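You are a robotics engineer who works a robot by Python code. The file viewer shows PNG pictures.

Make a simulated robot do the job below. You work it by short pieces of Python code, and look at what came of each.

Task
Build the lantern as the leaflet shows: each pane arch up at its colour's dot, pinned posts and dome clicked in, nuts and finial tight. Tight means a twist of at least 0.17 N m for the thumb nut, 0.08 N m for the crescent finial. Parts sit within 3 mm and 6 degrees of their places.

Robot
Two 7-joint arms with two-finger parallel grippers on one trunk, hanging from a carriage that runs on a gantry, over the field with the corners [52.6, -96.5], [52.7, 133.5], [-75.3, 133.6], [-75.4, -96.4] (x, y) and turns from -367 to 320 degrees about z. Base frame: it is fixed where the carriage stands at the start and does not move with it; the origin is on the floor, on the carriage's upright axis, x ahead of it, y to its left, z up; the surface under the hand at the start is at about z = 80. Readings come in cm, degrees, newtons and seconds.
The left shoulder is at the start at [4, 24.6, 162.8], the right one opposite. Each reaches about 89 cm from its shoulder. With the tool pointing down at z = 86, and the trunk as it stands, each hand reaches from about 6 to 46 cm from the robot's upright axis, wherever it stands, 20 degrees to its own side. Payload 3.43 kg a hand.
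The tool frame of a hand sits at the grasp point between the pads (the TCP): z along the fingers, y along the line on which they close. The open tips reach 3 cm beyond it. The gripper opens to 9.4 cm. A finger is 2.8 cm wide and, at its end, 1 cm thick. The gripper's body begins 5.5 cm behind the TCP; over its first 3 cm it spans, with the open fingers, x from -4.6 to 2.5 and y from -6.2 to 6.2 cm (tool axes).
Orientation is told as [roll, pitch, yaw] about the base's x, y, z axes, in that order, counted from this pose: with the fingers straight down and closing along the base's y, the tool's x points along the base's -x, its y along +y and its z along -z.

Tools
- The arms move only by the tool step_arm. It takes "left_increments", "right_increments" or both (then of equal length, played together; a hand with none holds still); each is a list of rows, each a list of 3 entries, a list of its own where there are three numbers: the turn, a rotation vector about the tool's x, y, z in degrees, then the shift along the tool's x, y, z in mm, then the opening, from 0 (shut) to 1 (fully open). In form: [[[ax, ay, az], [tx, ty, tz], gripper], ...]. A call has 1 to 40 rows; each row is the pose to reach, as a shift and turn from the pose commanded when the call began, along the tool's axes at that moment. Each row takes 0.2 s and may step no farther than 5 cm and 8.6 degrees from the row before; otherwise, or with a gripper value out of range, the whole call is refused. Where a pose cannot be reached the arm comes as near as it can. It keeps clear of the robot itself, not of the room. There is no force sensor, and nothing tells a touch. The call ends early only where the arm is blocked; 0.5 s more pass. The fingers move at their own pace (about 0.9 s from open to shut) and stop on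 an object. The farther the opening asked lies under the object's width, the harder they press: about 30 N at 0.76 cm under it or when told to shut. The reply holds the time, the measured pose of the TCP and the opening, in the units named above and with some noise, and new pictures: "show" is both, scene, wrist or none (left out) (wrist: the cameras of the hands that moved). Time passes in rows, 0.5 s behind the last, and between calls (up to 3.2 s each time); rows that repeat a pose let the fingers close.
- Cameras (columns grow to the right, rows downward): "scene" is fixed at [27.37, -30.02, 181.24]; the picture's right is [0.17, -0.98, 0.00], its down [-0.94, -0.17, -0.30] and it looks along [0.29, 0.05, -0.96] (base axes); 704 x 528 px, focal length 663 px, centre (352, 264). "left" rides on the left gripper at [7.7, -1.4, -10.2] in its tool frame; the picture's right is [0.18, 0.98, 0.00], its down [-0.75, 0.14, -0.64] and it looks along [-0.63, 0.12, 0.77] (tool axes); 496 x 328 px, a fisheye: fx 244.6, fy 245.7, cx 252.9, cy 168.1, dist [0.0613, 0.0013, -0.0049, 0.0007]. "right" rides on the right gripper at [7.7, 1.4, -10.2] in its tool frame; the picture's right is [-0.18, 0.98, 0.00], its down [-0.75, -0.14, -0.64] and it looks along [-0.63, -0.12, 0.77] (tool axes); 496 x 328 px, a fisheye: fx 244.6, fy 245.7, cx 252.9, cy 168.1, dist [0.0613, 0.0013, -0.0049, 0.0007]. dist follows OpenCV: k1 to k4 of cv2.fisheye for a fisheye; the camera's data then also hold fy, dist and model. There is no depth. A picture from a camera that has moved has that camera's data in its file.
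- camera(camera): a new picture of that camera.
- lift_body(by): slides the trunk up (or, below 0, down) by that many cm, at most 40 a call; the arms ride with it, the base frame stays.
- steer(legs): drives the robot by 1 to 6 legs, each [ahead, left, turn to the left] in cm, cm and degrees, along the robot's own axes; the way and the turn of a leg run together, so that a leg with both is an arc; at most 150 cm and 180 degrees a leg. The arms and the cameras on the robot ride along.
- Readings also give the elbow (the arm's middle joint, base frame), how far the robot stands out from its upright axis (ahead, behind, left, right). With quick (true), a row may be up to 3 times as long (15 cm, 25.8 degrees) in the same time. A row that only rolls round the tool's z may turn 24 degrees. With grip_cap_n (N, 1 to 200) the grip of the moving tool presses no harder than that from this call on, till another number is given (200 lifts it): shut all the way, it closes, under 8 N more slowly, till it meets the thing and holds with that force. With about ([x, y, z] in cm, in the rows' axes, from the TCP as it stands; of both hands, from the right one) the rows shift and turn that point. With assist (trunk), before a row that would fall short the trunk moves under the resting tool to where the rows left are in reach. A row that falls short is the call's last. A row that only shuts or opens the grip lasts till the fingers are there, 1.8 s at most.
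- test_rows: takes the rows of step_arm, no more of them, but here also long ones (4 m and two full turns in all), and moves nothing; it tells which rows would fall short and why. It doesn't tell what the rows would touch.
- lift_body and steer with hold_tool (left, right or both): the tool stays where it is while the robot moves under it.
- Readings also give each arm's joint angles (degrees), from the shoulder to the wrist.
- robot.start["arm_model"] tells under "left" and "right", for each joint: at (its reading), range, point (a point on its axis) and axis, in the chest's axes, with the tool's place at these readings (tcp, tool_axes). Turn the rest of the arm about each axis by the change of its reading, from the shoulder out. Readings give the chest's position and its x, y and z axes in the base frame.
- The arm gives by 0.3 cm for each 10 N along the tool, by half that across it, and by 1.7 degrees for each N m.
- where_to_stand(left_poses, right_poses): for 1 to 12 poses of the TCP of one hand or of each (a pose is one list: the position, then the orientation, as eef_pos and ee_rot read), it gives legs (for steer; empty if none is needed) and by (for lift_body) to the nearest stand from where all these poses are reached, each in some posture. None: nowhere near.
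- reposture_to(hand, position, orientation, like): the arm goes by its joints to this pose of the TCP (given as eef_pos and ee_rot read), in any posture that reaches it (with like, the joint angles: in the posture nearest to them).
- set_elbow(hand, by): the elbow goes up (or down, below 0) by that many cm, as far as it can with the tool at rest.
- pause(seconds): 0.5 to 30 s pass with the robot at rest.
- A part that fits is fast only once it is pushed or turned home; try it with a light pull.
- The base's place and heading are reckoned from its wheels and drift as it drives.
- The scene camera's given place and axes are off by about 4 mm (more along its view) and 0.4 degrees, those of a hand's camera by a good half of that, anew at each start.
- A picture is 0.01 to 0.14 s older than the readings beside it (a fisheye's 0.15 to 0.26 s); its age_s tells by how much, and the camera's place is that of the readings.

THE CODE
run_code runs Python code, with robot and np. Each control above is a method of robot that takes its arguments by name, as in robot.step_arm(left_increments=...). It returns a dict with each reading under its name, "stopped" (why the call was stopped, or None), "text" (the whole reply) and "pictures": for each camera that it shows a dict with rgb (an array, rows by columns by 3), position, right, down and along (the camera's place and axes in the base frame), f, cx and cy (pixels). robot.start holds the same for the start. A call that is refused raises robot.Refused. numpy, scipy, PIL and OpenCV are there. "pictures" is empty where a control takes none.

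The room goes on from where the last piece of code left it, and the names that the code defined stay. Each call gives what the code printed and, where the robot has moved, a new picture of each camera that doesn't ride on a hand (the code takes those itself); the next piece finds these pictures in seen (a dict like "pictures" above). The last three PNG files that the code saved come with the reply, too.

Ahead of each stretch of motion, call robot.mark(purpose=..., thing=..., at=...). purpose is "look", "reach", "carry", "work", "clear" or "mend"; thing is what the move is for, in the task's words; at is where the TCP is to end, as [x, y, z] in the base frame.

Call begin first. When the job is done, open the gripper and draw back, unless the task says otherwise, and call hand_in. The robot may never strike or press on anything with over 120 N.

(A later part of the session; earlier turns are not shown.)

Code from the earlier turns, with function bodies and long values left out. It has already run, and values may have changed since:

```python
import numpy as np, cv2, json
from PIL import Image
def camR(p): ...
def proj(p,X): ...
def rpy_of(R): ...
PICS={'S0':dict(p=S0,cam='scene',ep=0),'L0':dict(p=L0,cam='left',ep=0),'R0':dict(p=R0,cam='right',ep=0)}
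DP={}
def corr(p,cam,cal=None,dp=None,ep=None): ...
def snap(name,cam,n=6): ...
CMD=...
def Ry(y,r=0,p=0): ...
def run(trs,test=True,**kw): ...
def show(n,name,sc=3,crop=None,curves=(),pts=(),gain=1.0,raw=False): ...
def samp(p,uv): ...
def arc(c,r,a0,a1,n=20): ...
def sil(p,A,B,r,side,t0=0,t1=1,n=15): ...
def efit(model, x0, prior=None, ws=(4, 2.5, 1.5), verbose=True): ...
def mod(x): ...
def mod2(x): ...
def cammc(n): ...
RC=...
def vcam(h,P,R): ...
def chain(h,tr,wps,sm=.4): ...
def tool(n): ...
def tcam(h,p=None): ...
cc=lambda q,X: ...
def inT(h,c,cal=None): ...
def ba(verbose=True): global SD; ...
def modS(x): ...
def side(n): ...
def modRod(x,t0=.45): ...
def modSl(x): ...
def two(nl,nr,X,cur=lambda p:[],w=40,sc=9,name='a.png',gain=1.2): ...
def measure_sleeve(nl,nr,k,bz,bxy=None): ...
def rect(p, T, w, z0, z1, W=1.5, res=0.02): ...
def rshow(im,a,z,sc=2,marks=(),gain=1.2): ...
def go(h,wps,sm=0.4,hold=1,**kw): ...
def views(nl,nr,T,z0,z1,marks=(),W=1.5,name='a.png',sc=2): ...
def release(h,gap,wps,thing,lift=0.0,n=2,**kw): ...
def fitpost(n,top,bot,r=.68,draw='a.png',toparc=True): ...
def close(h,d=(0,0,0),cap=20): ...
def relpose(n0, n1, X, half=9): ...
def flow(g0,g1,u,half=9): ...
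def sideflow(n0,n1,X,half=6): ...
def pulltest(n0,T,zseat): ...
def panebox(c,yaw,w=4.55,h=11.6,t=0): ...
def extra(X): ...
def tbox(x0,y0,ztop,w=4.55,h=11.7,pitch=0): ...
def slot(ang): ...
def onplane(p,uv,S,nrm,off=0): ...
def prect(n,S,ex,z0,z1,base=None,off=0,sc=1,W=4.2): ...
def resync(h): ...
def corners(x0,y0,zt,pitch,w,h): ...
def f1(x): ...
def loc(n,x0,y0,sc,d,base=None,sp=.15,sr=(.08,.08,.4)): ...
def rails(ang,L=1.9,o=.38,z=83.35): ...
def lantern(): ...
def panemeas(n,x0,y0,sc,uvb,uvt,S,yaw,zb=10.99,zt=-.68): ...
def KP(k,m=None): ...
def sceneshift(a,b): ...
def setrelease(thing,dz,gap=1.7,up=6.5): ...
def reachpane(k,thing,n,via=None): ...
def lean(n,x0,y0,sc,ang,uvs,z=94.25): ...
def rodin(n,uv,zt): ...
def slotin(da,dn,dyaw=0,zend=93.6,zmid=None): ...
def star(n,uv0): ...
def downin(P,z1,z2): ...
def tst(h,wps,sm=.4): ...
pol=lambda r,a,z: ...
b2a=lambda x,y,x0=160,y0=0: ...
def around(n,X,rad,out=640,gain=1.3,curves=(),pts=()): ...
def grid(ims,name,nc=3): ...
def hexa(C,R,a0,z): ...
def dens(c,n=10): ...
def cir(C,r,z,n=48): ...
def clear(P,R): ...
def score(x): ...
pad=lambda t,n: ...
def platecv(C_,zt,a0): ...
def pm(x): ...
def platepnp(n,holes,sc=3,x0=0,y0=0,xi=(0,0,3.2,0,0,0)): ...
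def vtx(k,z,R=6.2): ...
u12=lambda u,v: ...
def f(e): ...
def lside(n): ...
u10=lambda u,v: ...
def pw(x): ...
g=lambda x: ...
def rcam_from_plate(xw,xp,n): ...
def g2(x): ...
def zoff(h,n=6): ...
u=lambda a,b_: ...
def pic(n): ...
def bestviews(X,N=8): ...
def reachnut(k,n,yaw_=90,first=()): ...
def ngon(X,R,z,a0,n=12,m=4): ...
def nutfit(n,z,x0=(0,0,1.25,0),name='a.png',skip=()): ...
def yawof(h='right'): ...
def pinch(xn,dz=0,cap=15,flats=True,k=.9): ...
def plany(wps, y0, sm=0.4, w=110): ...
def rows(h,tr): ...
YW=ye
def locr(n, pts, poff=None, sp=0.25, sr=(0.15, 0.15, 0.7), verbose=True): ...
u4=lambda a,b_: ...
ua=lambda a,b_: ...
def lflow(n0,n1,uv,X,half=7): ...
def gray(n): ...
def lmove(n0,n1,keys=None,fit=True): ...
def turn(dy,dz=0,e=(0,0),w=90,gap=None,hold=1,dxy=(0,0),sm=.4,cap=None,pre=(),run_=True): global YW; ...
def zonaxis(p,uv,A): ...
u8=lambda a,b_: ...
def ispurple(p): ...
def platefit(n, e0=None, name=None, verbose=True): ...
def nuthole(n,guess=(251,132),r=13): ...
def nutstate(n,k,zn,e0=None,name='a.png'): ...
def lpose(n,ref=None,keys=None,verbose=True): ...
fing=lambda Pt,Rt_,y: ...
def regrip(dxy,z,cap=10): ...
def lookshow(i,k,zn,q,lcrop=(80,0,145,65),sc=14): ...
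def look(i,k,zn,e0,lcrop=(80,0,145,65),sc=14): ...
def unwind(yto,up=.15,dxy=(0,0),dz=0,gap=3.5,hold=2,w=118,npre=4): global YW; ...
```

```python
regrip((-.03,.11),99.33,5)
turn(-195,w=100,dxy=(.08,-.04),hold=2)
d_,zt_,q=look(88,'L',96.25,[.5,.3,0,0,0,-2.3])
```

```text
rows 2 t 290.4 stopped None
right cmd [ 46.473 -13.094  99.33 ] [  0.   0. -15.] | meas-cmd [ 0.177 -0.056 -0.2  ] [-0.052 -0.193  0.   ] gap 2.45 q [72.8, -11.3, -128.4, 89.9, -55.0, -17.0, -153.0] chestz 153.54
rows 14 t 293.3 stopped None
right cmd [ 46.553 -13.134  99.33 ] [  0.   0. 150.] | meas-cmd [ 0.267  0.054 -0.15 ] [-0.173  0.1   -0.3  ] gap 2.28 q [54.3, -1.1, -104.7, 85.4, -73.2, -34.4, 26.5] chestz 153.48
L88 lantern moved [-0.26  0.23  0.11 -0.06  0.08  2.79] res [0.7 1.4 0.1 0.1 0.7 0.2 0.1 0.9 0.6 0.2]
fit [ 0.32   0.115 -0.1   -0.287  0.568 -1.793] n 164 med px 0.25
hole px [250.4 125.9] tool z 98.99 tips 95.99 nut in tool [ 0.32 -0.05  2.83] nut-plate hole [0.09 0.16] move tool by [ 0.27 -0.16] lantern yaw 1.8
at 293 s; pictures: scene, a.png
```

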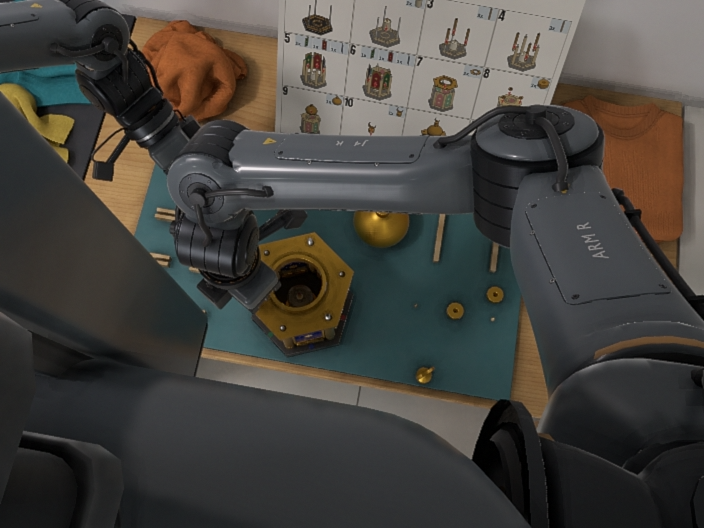

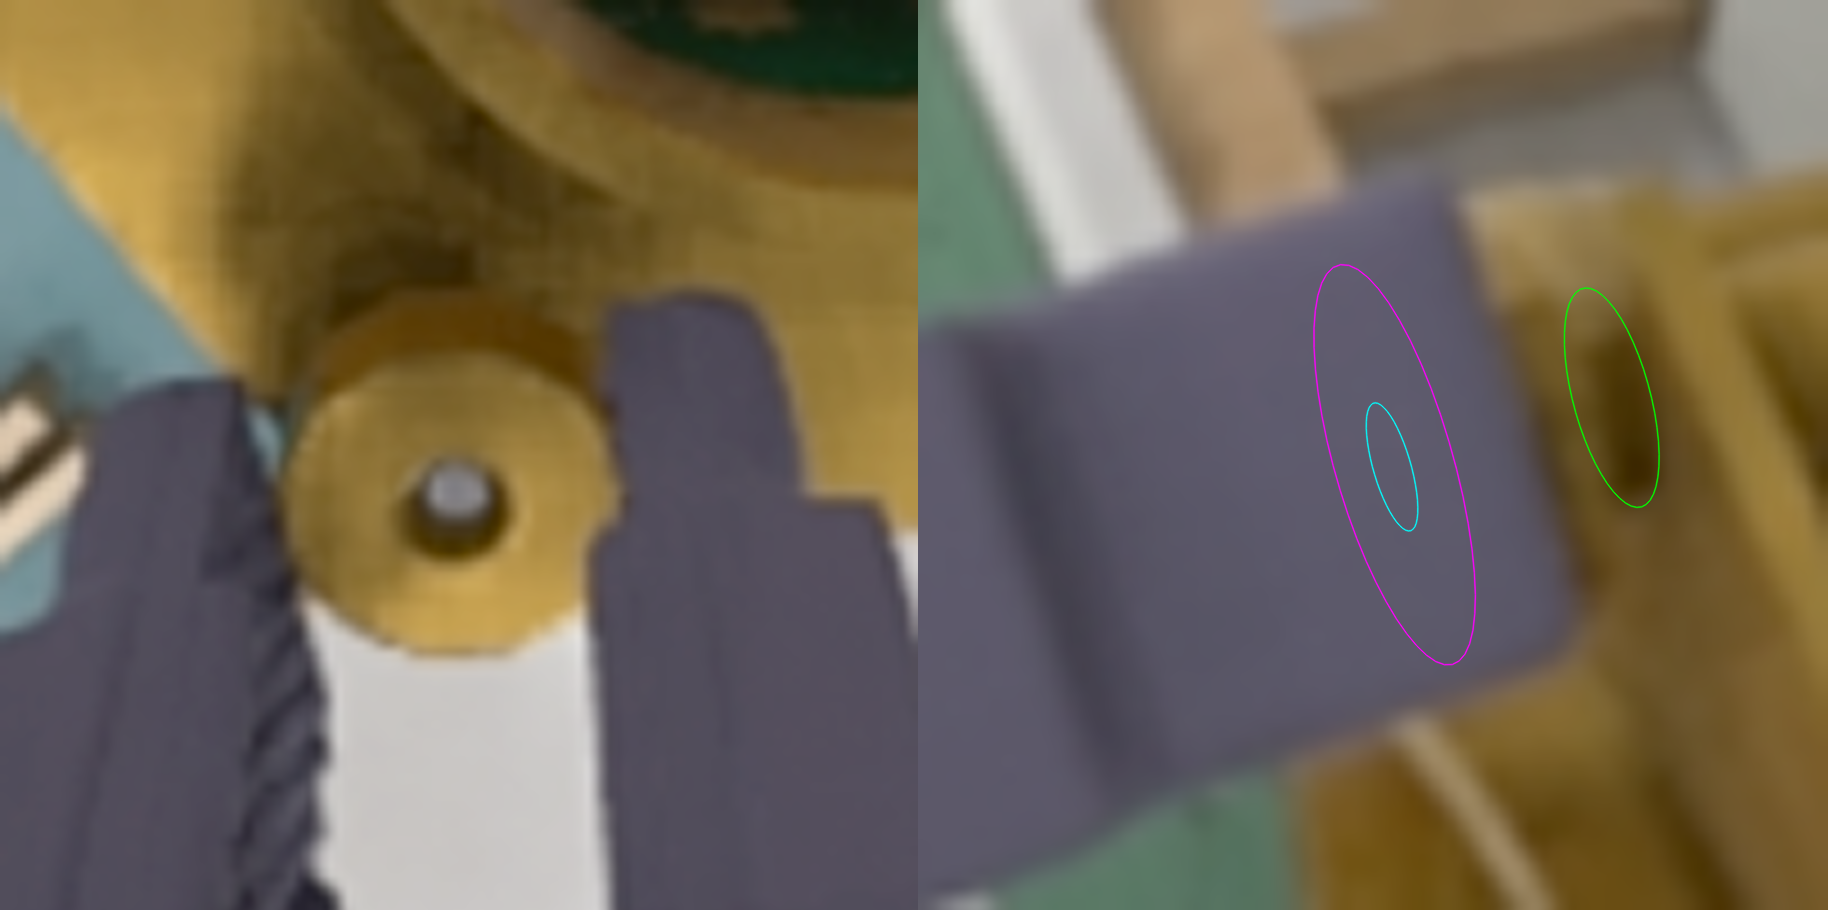

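```python
turn(-105,e=(.2,0),w=100,hold=2)
d_,zt_,q=look(89,'L',96.22,[.35,.4,0,0,0,-2.1])
```

```text
rows 10 t 295.6 stopped None
right cmd [ 46.868 -13.093  99.33 ] [ 0.  0. 45.] | meas-cmd [ 0.022  0.083 -0.18 ] [ 0.071  0.212 -0.1  ] gap 2.44 q [54.7, -0.8, -104.8, 85.6, -72.7, -33.8, 131.1] chestz 153.45
L89 lantern moved [-0.28  0.21  0.1  -0.18 -0.04  2.69] res [0.5 1.1 0.2 0.  0.8 0.5 0.1 0.9 0.9 0.7]
fit [ 0.486  0.618  0.     0.133  0.152 -2.166] n 230 med px 0.21
hole px [250.1 124.1] tool z 99.09 tips 96.09 nut in tool [ 0.37 -0.06  2.97] nut-plate hole [0.02 0.11] move tool by [-0.26 -0.26] lantern yaw 2.2
at 296 s; pictures: scene, a.png
```

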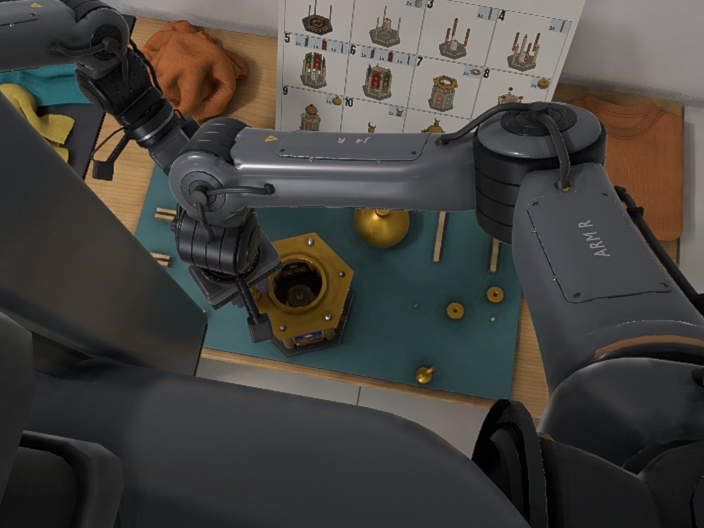

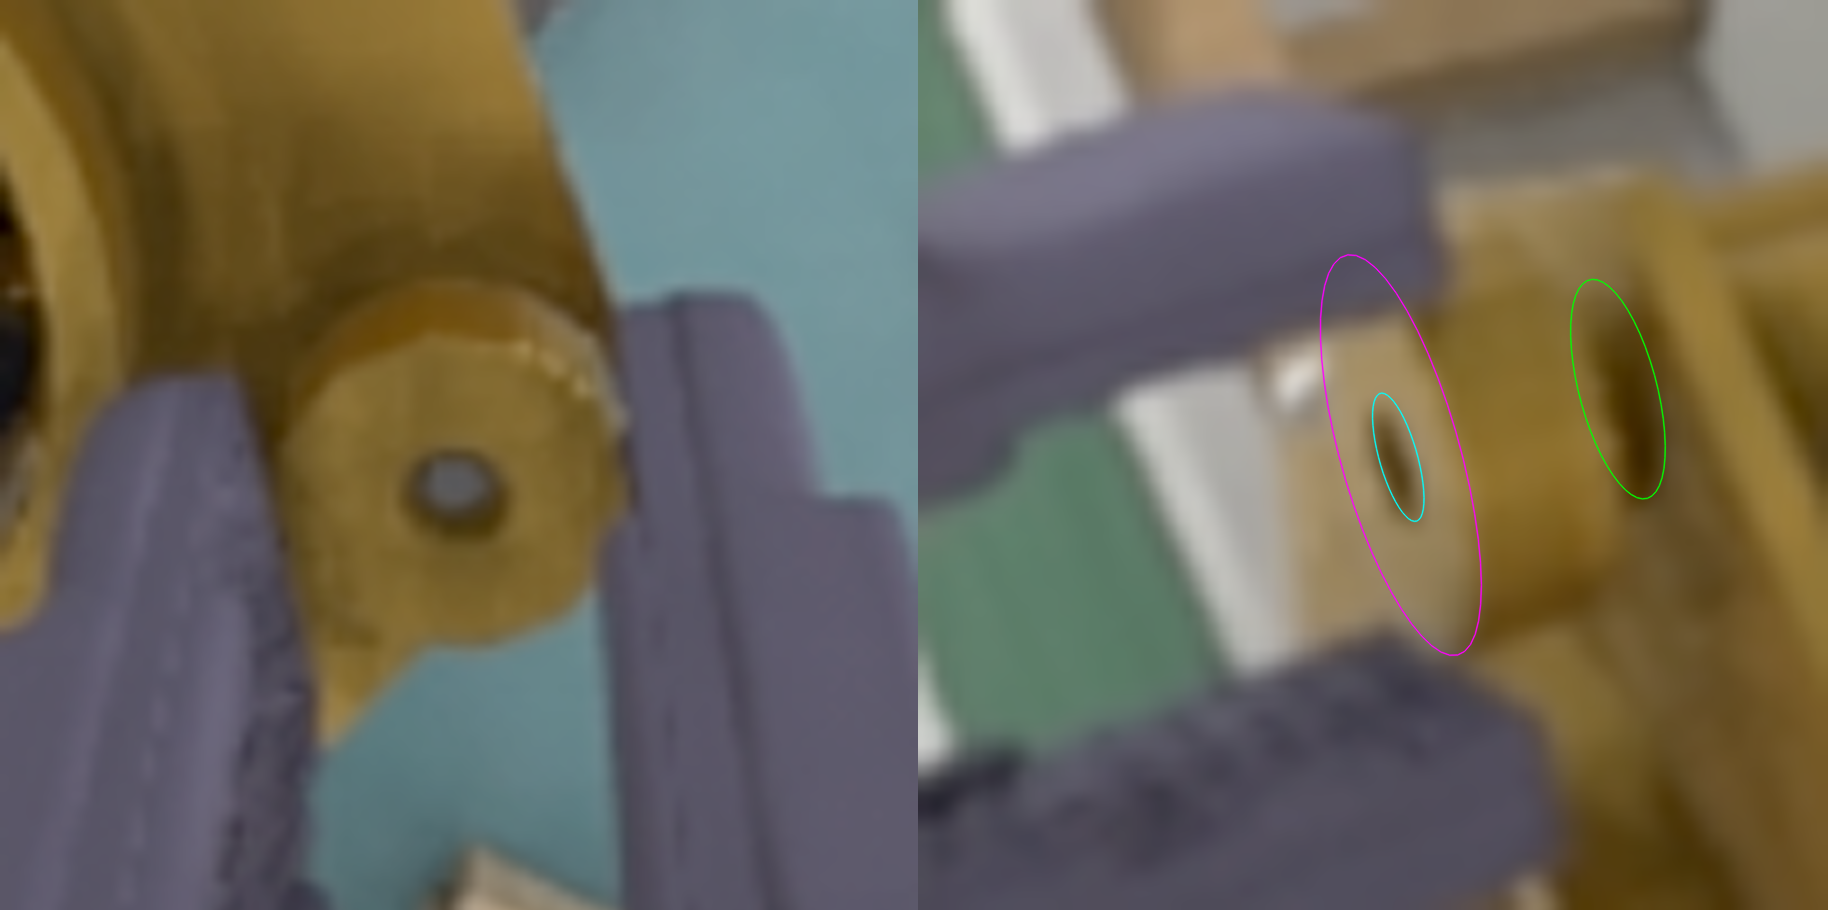

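```python
xn=nutfit('R82',2.95,(.33,-.05,1.25,0),name=None);ang0=YW-xn[3];print('nut angle',ang0%30)
yt=134+((ang0+15-134+15)%30-15);print(yt)
P,R,g=CMD['right'];P1=P+[0,0,.1];pre=[(P,R,3.3),(P,R,3.3),(P1,R,3.3),(P1,R,3.3)]
old=CMD['right'];CMD['right']=list(pre[-1]);tr=turn(yt-YW,dxy=(-.2,-.16),w=100,hold=0,pre=pre,run_=False);CMD['right']=old
Pe,Re,_=tr[-1];tr+=[(Pe-[0,0,d],Re,3.3) for d in(.2,.5,.7,.7,.7)]
run({'right':tr},quick=True);YW=yt
d_,zt_,q=look(90,'L',96.24,[.4,.4,0,0,0,-2.1]);xn=nutfit('R83',zt_-96.13,(.1,-.05,1.25,0),name='b.png')
```

```text
nut in tool [ 0.304 -0.123  1.26   3.585] res 0.35
nut angle 11.415086152411561
146.41508615241156
rows 17 t 299.6 stopped None
right cmd [ 46.668 -13.253  98.73 ] [  0.      0.    146.415] | meas-cmd [ 0.212  0.073 -0.08 ] [-0.056 -0.083 -0.315] gap 3.26 q [69.0, -8.6, -124.5, 88.2, -58.2, -19.9, 41.6] chestz 153.44
L90 lantern moved [-0.28  0.3   0.15 -0.05  0.1   2.39] res [0.6 1.5 0.1 0.1 0.8 0.4 0.1 0.6 0.7 0.4]
fit [ 0.271  1.473  0.14  -3.137  0.003  4.193] n 85 med px 0.61
hole px [249.6 132.4] tool z 98.43 tips 95.43 nut in tool [ 0.19 -0.1   2.29] nut-plate hole [-0.32  0.53] move tool by [ 0.19 -0.05] lantern yaw -4.2
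nut in tool [ 0.116 -0.155  1.247 14.125] res 0.24
b.png crop [180, 60] scale 10
at 300 s; pictures: scene, a.png, b.png
```

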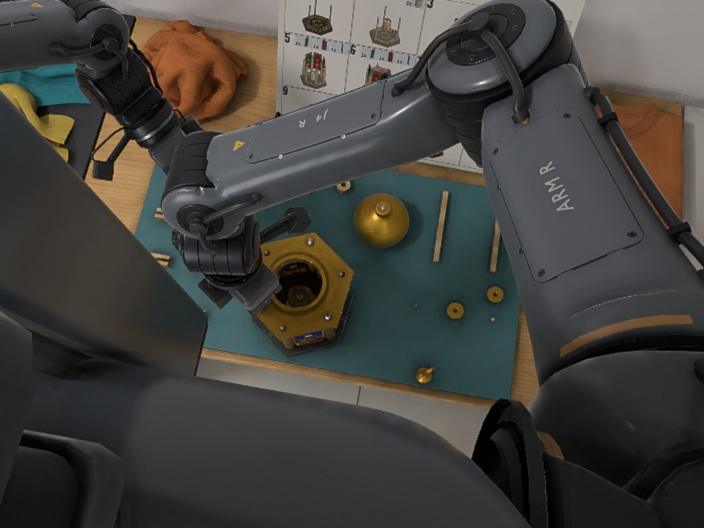

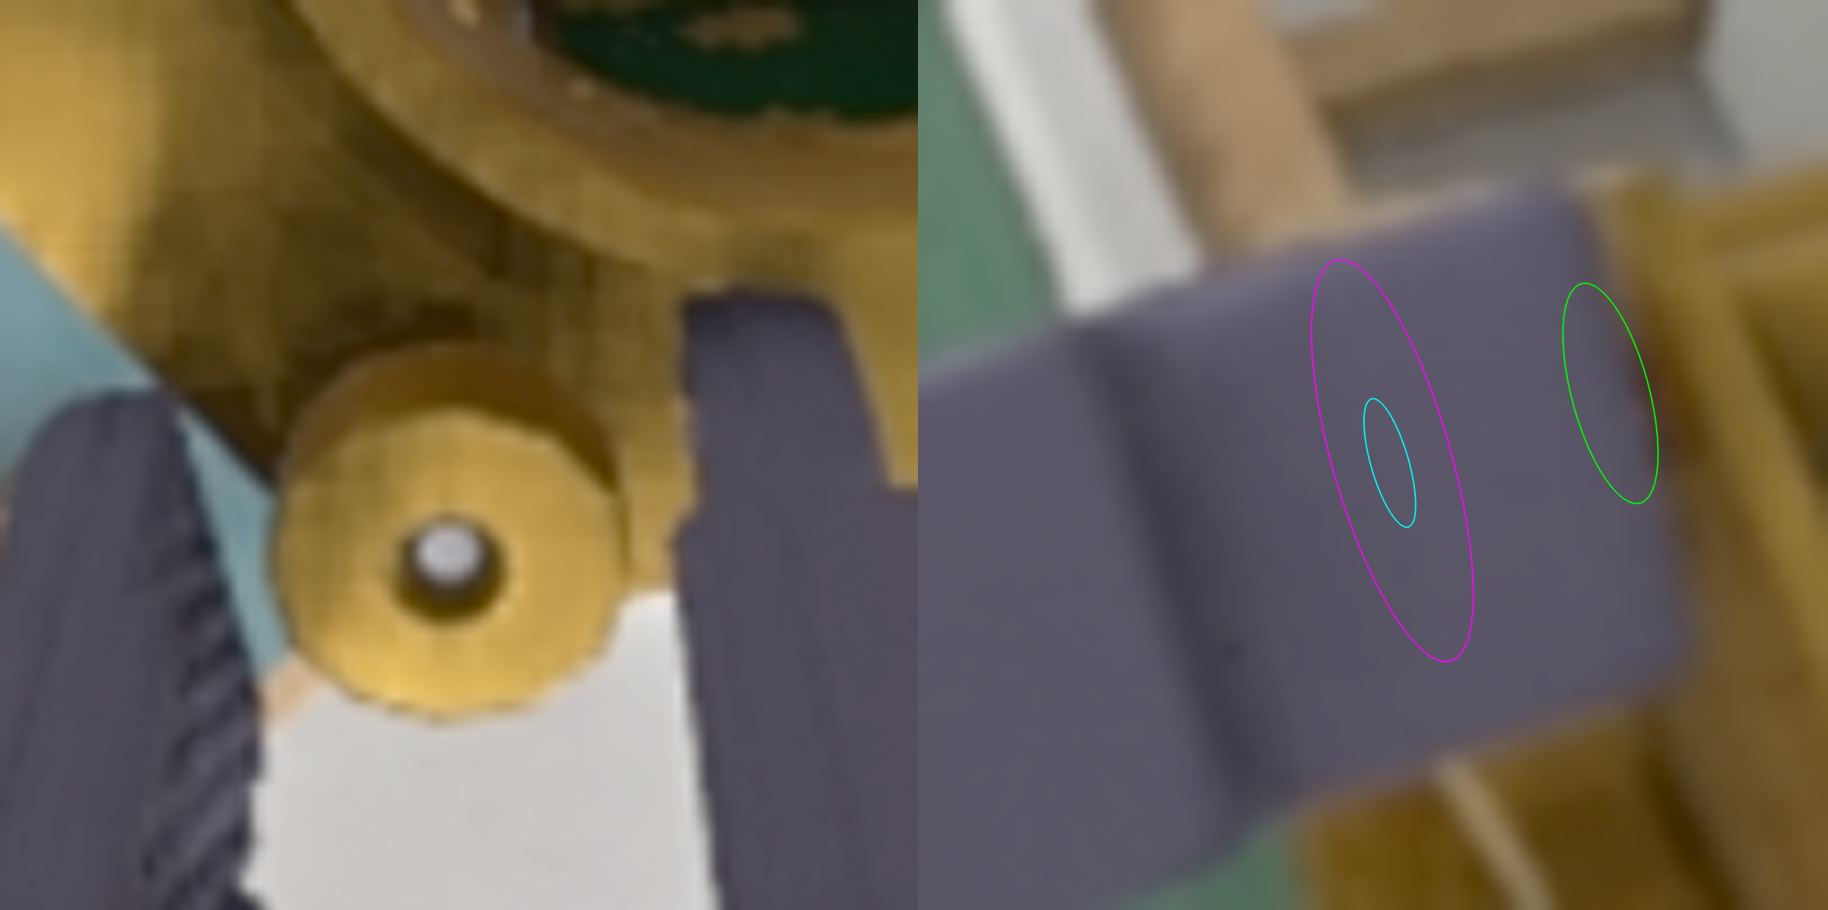

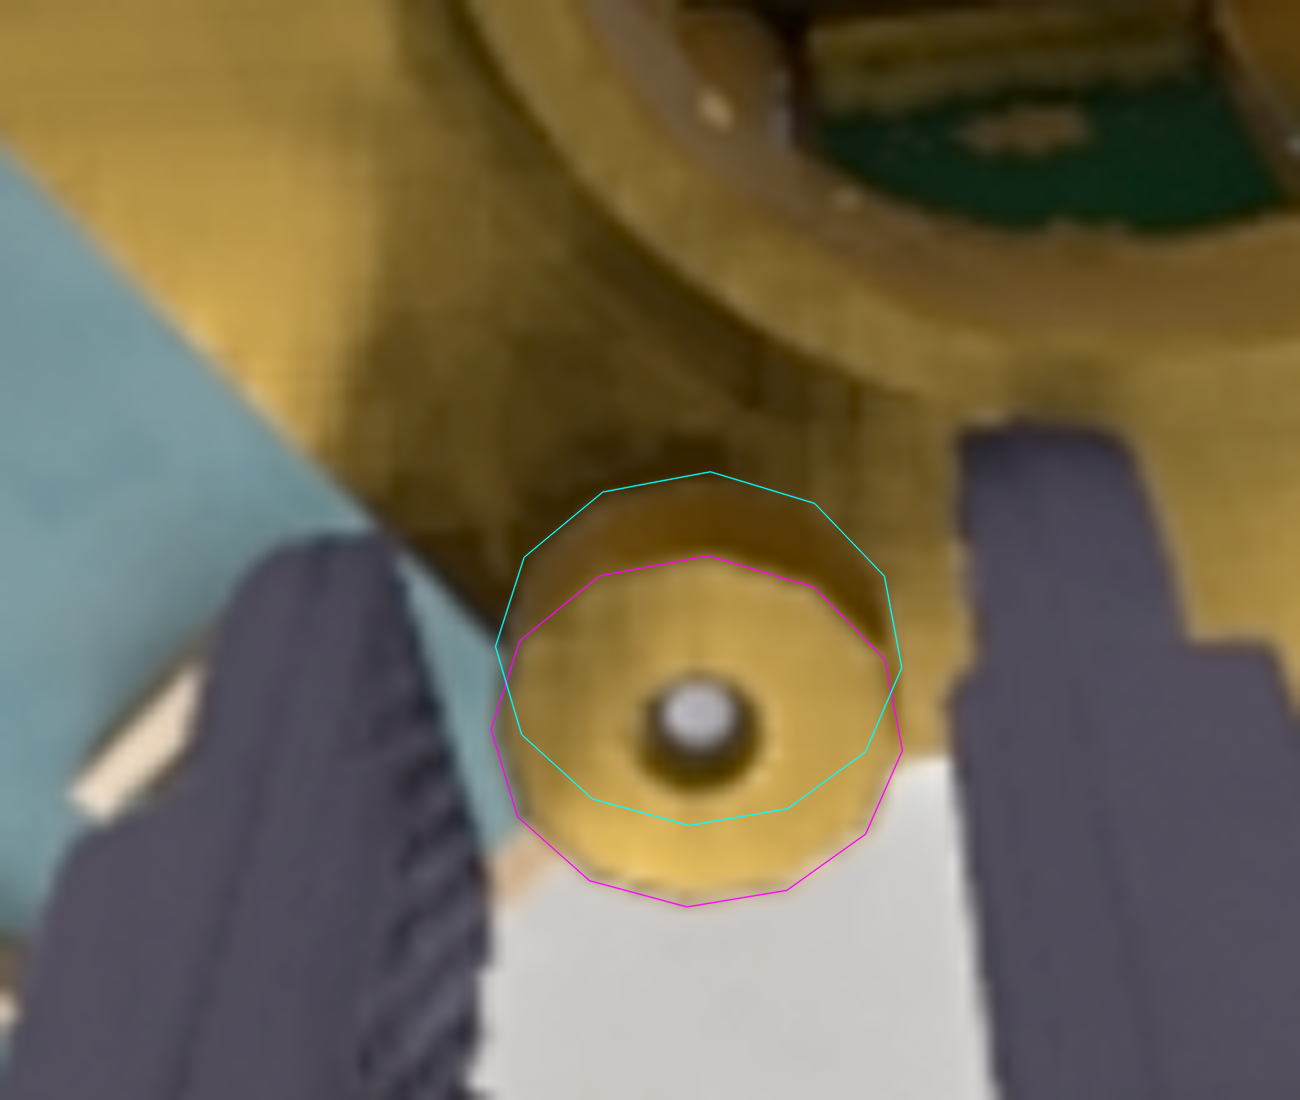

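```python
R=CMD['right'][1];d=R@np.array([.1,-.1,0])
regrip(d[:2],98.73,12)
snap('L91','left',12);snap('R84','right',12);lpose('L91');x0_=nutfit('R84',2.3,(.03,-.05,1.25,0),name=None)
turn(-14,w=30,hold=2)
snap('L92','left',12);snap('R85','right',12);lpose('L92');x1_=nutfit('R85',2.3,(.03,-.05,1.25,0),name=None)
ims=[show(tcam('right',PICS[n]['p']),None,9,(200,70,302,172),gain=1.4) for n in('R84','R85')];Image.fromarray(np.hstack(ims)).save('a.png')
```

```text
rows 2 t 300.9 stopped None
right cmd [ 46.806 -13.225  98.73 ] [  0.      0.    146.415] | meas-cmd [ 0.254 -0.085 -0.26 ] [-0.028  0.139 -0.215] gap 2.39 q [69.1, -8.6, -124.4, 87.8, -58.3, -19.4, 41.2] chestz 153.44
L91 lantern moved [-0.29  0.28  0.11 -0.06  0.06  2.59] res [0.5 1.5 0.1 0.1 0.8 0.3 0.  1.3 0.5 0.2]
nut in tool [-0.014 -0.071  1.233 13.956] res 0.24
rows 7 t 302.4 stopped None
right cmd [ 46.806 -13.225  98.73 ] [  0.      0.    132.415] | meas-cmd [ 0.234 -0.105 -0.27 ] [-0.209  0.08   0.185] gap 2.39 q [66.7, -7.1, -121.4, 87.2, -60.9, -21.7, 52.8] chestz 153.45
L92 lantern moved [-0.31  0.28  0.09 -0.06  0.08  2.66] res [0.6 1.6 0.1 0.1 0.7 0.3 0.  1.5 0.3 0.3]
nut in tool [ 0.009 -0.063  1.207  6.448] res 0.31
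at 302 s; pictures: scene, a.png
```

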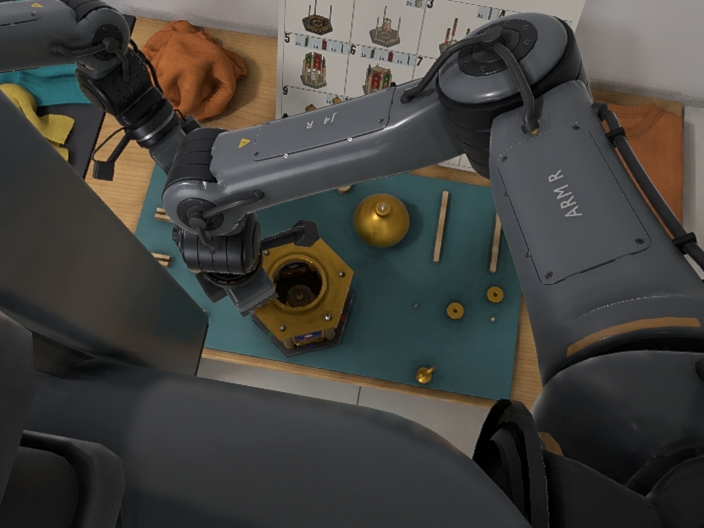

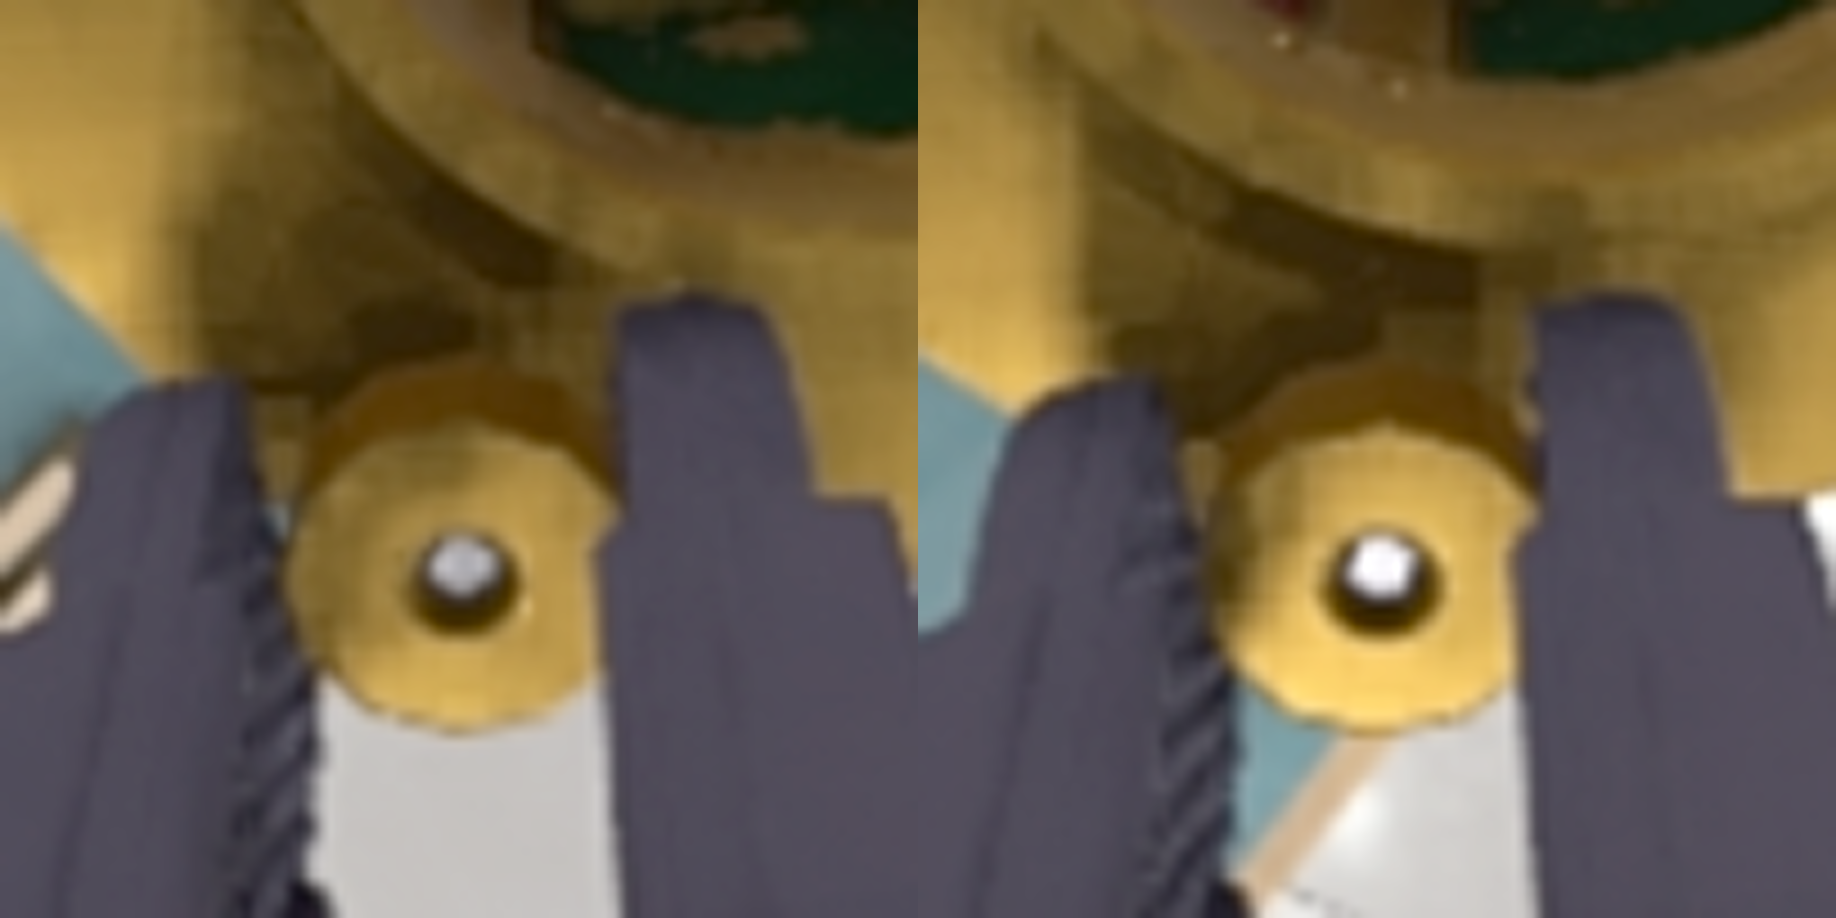

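```python
def twist(i,dy,z=2.3,cap=None,w=35):
    turn(dy,w=w,hold=2,cap=cap);snap('L%d'%i,'left',12);snap('R%d'%(i-7),'right',12);lpose('L%d'%i);x=nutfit('R%d'%(i-7),z,(.03,-.05,1.25,0),name=None);print('nut world angle %.1f'%((YW-x[3])%30));return x
print((146.415-13.96)%30,(132.415-6.45)%30)
x2_=twist(93,-22)
ims=[show(tcam('right',PICS[n]['p']),None,9,(200,70,302,172),[ngon(x,x[2],2.3,x[3])],gain=1.4) for n,x in(('R85',x1_),('R86',x2_))];Image.fromarray(np.hstack(ims)).save('a.png')
```

```text
12.454999999999984 5.964999999999989
rows 8 t 304.1 stopped None
right cmd [ 46.806 -13.225  98.73 ] [  0.      0.    110.415] | meas-cmd [ 0.184 -0.065 -0.23 ] [-0.385  0.178 -0.316] gap 2.42 q [63.5, -5.4, -117.4, 86.2, -64.0, -24.6, 72.4] chestz 153.53
L93 lantern moved [-0.25  0.3   0.11 -0.08  0.08  2.52] res [0.6 1.3 0.1 0.1 0.8 0.3 0.1 1.  0.7 0.5]
nut in tool [ 0.043 -0.06   1.199 -9.538] res 0.12
nut world angle 30.0
at 304 s; pictures: scene, a.png
```

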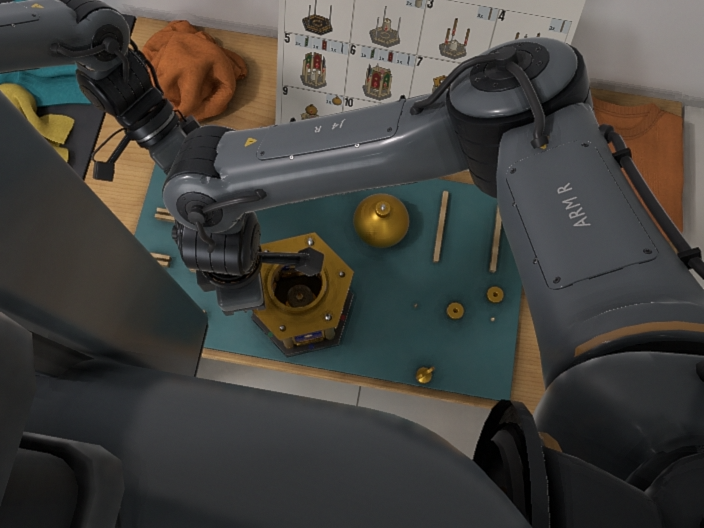

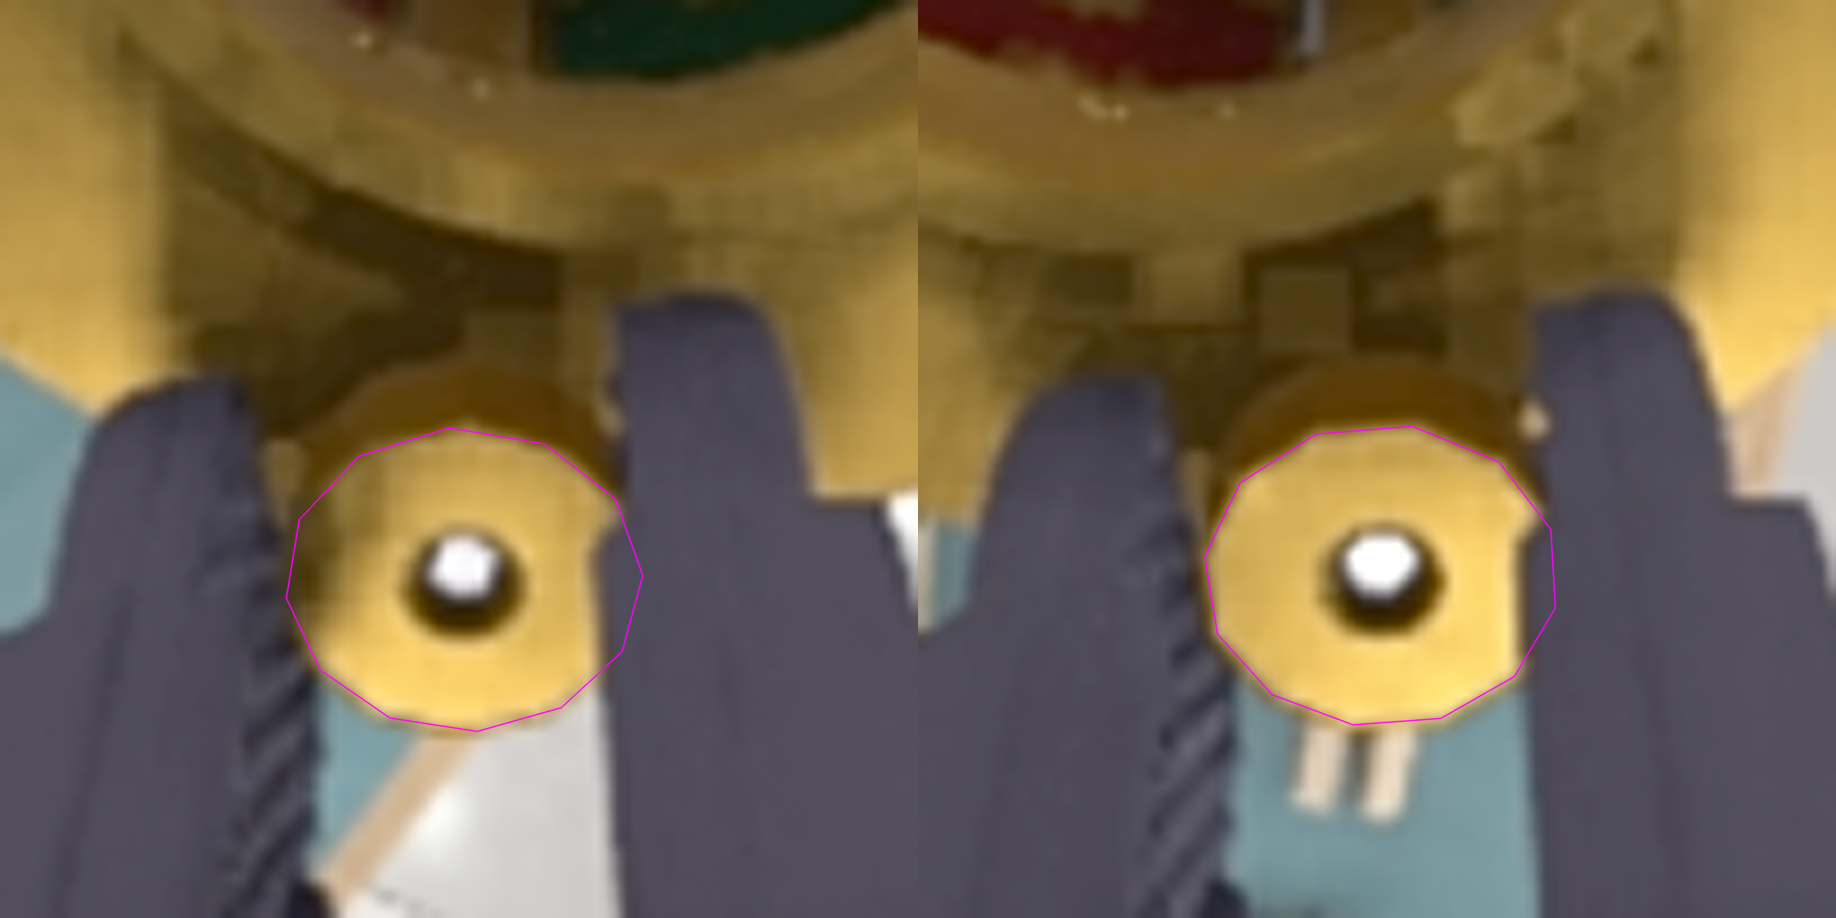

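```python
def topview(n,z,c=(0,0),W=1.7,res=.0085):
    p=tcam('right',PICS[n]['p']);Rt_=tool(n)[1] if n not in DP else camR(corr(PICS[n]['p'],'right',np.zeros(6)))@RC['right'].T
    yw=np.radians(rpy_of(Rt_)[2]);R=Ry(np.degrees(yw));a=np.arange(-W,W,res);Xw=np.stack([a[None,:]+0*a[:,None],-a[:,None]+0*a[None,:],0*a[:,None]+0*a[None,:]],-1)
    Xt=Xw@R+[c[0],c[1],z];return samp(p,proj(p,Xt.reshape(-1,3)).reshape(len(a),len(a),2)),np.degrees(yw)
def nutang(n,z,c):
    # 12-fold phase of the top face's outline on the free arcs, in tool and room angles
    p=tcam('right',PICS[n]['p']);t=np.radians(np.r_[np.arange(-42,52,1.5),np.arange(135,222,1.5)]);c=np.array(c[:2],float);rr=np.arange(.95,1.5,.005)
    for it in range(2):
        X=np.stack([c[0]+rr[None]*np.cos(t)[:,None],c[1]+rr[None]*np.sin(t)[:,None],z+0*t[:,None]+0*rr[None]],-1);v=samp(p,proj(p,X.reshape(-1,3)).reshape(len(t),len(rr),2))
        v=(v[...,0]+v[...,1])/2-v[...,2];g=-(v[:,12:]-v[:,:-12]);w=np.clip(g-.6*g.max(1)[:,None],0,None);r=(w*rr[6:-6]).sum(1)/w.sum(1);wt=np.clip(g.max(1),0,15)
        near=np.cos(t)>0;A_=np.c_[near,~near,np.sin(t),np.cos(t)*near,np.cos(t)*~near,np.cos(12*t),np.sin(12*t)].astype(float);co=np.linalg.lstsq(A_*wt[:,None],r*wt,rcond=None)[0]
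    a0=np.degrees(np.arctan2(co[-1],co[-2]))/12;return a0,np.hypot(co[-1],co[-2]),np.std((A_@co-r))
ims=[]
for n,z,c in[('R66',2.45,(0,-.17)),('R70',2.45,(.07,-.04)),('R77',2.7,(.08,-.05)),('R78',2.77,(.13,-.15)),('R79',2.7,(.08,-.04)),('R80',2.8,(.07,.06)),('R81',2.83,(.28,-.05)),('R82',2.95,(.32,-.07)),('R83',2.3,(.116,-.155)),('R84',2.3,(0,-.07)),('R85',2.3,(.01,-.06)),('R86',2.3,(.04,-.06))]:
    im,yw=topview(n,z,c);a0,amp,sd=nutang(n,z,c);print(n,'yaw %.1f a0 %.1f amp %.3f sd %.3f world %.1f gap %s'%(yw,a0,amp,sd,(yw-a0)%30,PICS[n]['read'].get('right_finger_gap')))
    im=np.clip(im,0,255).astype(np.uint8);cv2.putText(im,n,(5,25),0,.8,(255,255,255),2);ims.append(im)
grid(ims,'a.png',4)
```

```text
R66 yaw 89.7 a0 10.7 amp 0.013 sd 0.004 world 19.0 gap 3.94
code165:10: RuntimeWarning: invalid value encountered in divide
  v=(v[...,0]+v[...,1])/2-v[...,2];g=-(v[:,12:]-v[:,:-12]);w=np.clip(g-.6*g.max(1)[:,None],0,None);r=(w*rr[6:-6]).sum(1)/w.sum(1);wt=np.clip(g.max(1),0,15)
R70 yaw -15.1 a0 nan amp nan sd nan world nan gap 2.26
R77 yaw 44.9 a0 2.7 amp 0.017 sd 0.054 world 12.1 gap 2.28
R78 yaw -0.0 a0 -11.8 amp 0.019 sd 0.045 world 11.8 gap 3.49
R79 yaw 44.9 a0 -1.9 amp 0.014 sd 0.061 world 16.8 gap 2.26
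R80 yaw -14.9 a0 -7.0 amp 0.014 sd 0.015 world 22.1 gap 3.49
R81 yaw 149.6 a0 -4.4 amp 0.012 sd 0.025 world 4.0 gap 2.28
R82 yaw 44.9 a0 0.3 amp 0.010 sd 0.059 world 14.6 gap 2.44
R83 yaw 146.1 a0 -15.0 amp 0.010 sd 0.023 world 11.0 gap 3.26
R84 yaw 146.3 a0 10.0 amp 0.008 sd 0.028 world 16.2 gap 2.39
R85 yaw 132.7 a0 8.3 amp 0.008 sd 0.018 world 4.4 gap 2.39
R86 yaw 110.1 a0 -7.8 amp 0.014 sd 0.009 world 27.9 gap 2.42
at 304 s; pictures: a.png
```

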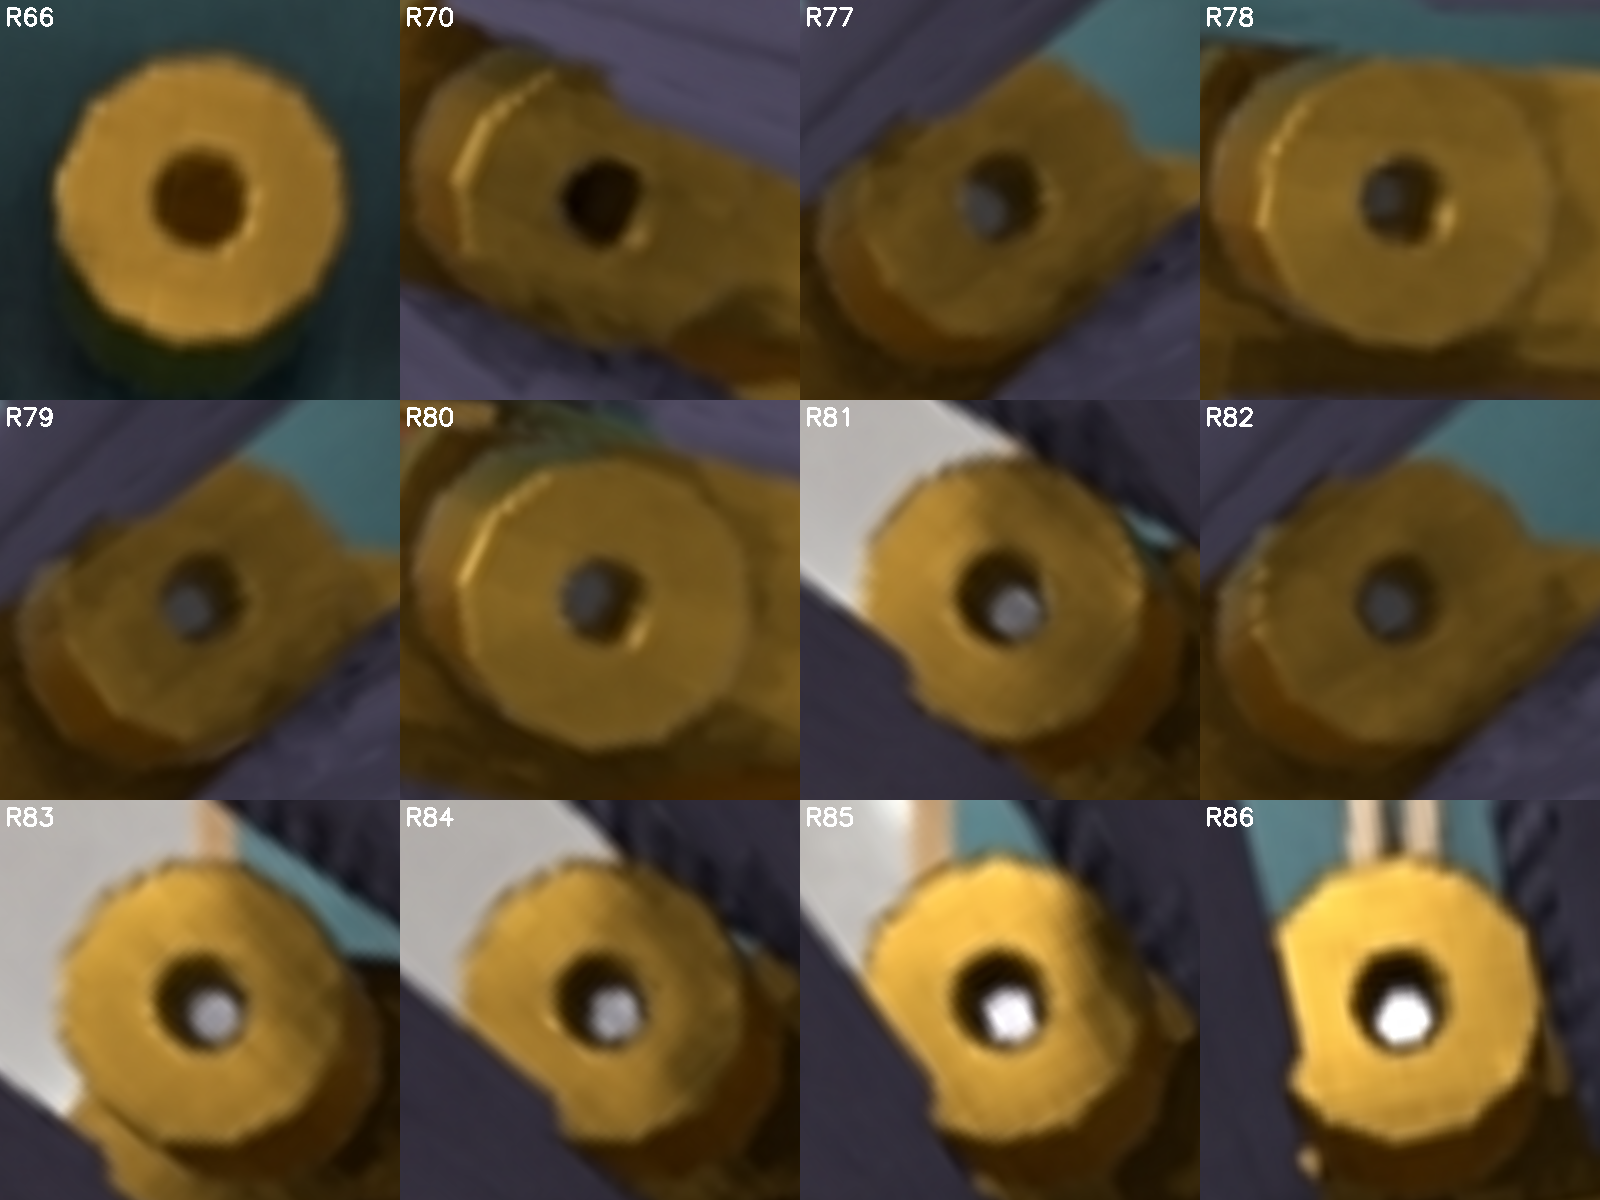

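```python
P,R,g=CMD['right']
def twist(i,dy,z=2.3,cap=None,w=35):
    P,R,g=CMD['right'];turn(dy,w=w,hold=2,cap=cap,pre=[(P,R,g)]*(2 if cap else 0));n='R%d'%(i-7);snap('L%d'%i,'left',12);snap(n,'right',12);lpose('L%d'%i)
    x=nutfit(n,z,(.03,-.05,1.25,0),name=None);a0,amp,sd=nutang(n,z,x);print('nut room angle %.1f / %.1f (amp %.3f sd %.3f)'%((YW-x[3])%30,(YW-a0)%30,amp,sd));return x
x3_=twist(94,-13,cap=20)
grid([np.clip(topview(n,2.3,x,res=.005)[0],0,255).astype(np.uint8) for n,x in(('R86',x2_),('R87',x3_))],'a.png',2)
```

```text
rows 8 t 305.8 stopped None
right cmd [ 46.806 -13.225  98.73 ] [ 0.     0.    97.415] | meas-cmd [ 0.154 -0.065 -0.23 ] [-0.211  0.074 -0.115] gap 2.28 q [61.3, -3.9, -114.6, 86.1, -65.8, -27.1, 83.3] chestz 153.53
L94 lantern moved [-0.27  0.26  0.09 -0.06  0.05  2.58] res [0.5 1.3 0.2 0.1 0.7 0.3 0.  1.3 0.5 0.1]
nut in tool [ 0.065 -0.073  1.185  9.275] res 0.24
nut room angle 28.1 / 0.6 (amp 0.010 sd 0.021)
at 306 s; pictures: scene, a.png
```

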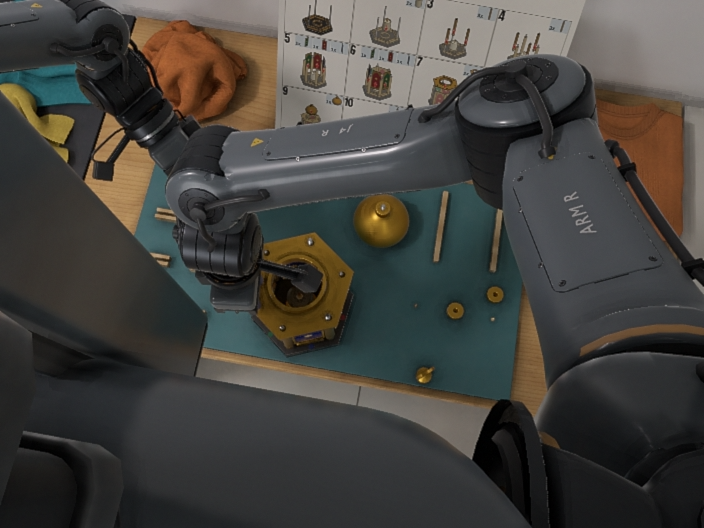

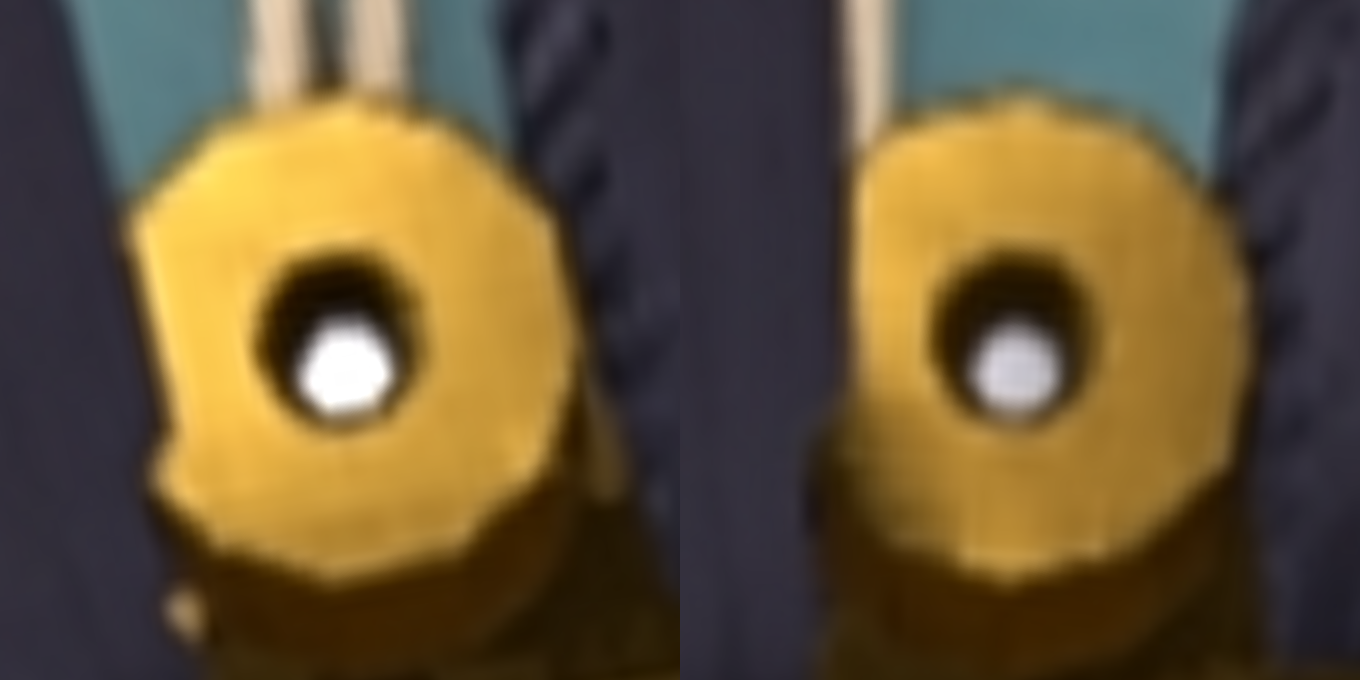

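```python
x4_=twist(95,-14)
grid([np.clip(topview(n,2.3,x,res=.005)[0],0,255).astype(np.uint8) for n,x in(('R87',x3_),('R88',x4_))],'a.png',2)
for n in('R84','R85','R86','R87','R88'):
    r=PICS[n]['read'];print(n,r['right_ee_rot'],rpy_of(r['cmd']['right'][1]).round(2),r['right_finger_gap'])
```

```text
rows 6 t 307.1 stopped None
right cmd [ 46.806 -13.225  98.73 ] [ 0.     0.    83.415] | meas-cmd [ 0.134 -0.095 -0.24 ] [-0.099  0.011  0.185] gap 2.28 q [58.9, -2.8, -111.6, 85.7, -67.9, -29.5, 95.1] chestz 153.53
L95 lantern moved [-0.26  0.26  0.09 -0.08  0.02  2.58] res [0.5 1.2 0.1 0.1 0.7 0.3 0.  1.3 0.6 0.2]
nut in tool [ 0.013 -0.04   1.221  4.183] res 0.29
nut room angle 19.2 / 18.0 (amp 0.030 sd 0.061)
R84 [0.1, -0.1, 146.2] [  0.     0.   146.42] 2.39
R85 [0.2, 0.1, 132.6] [  0.     0.   132.42] 2.39
R86 [0.3, 0.3, 110.1] [  0.     0.   110.42] 2.42
R87 [0.1, 0.2, 97.3] [ 0.    0.   97.42] 2.28
R88 [0.0, 0.1, 83.6] [ 0.    0.   83.42] 2.28
at 307 s; pictures: scene, a.png
```

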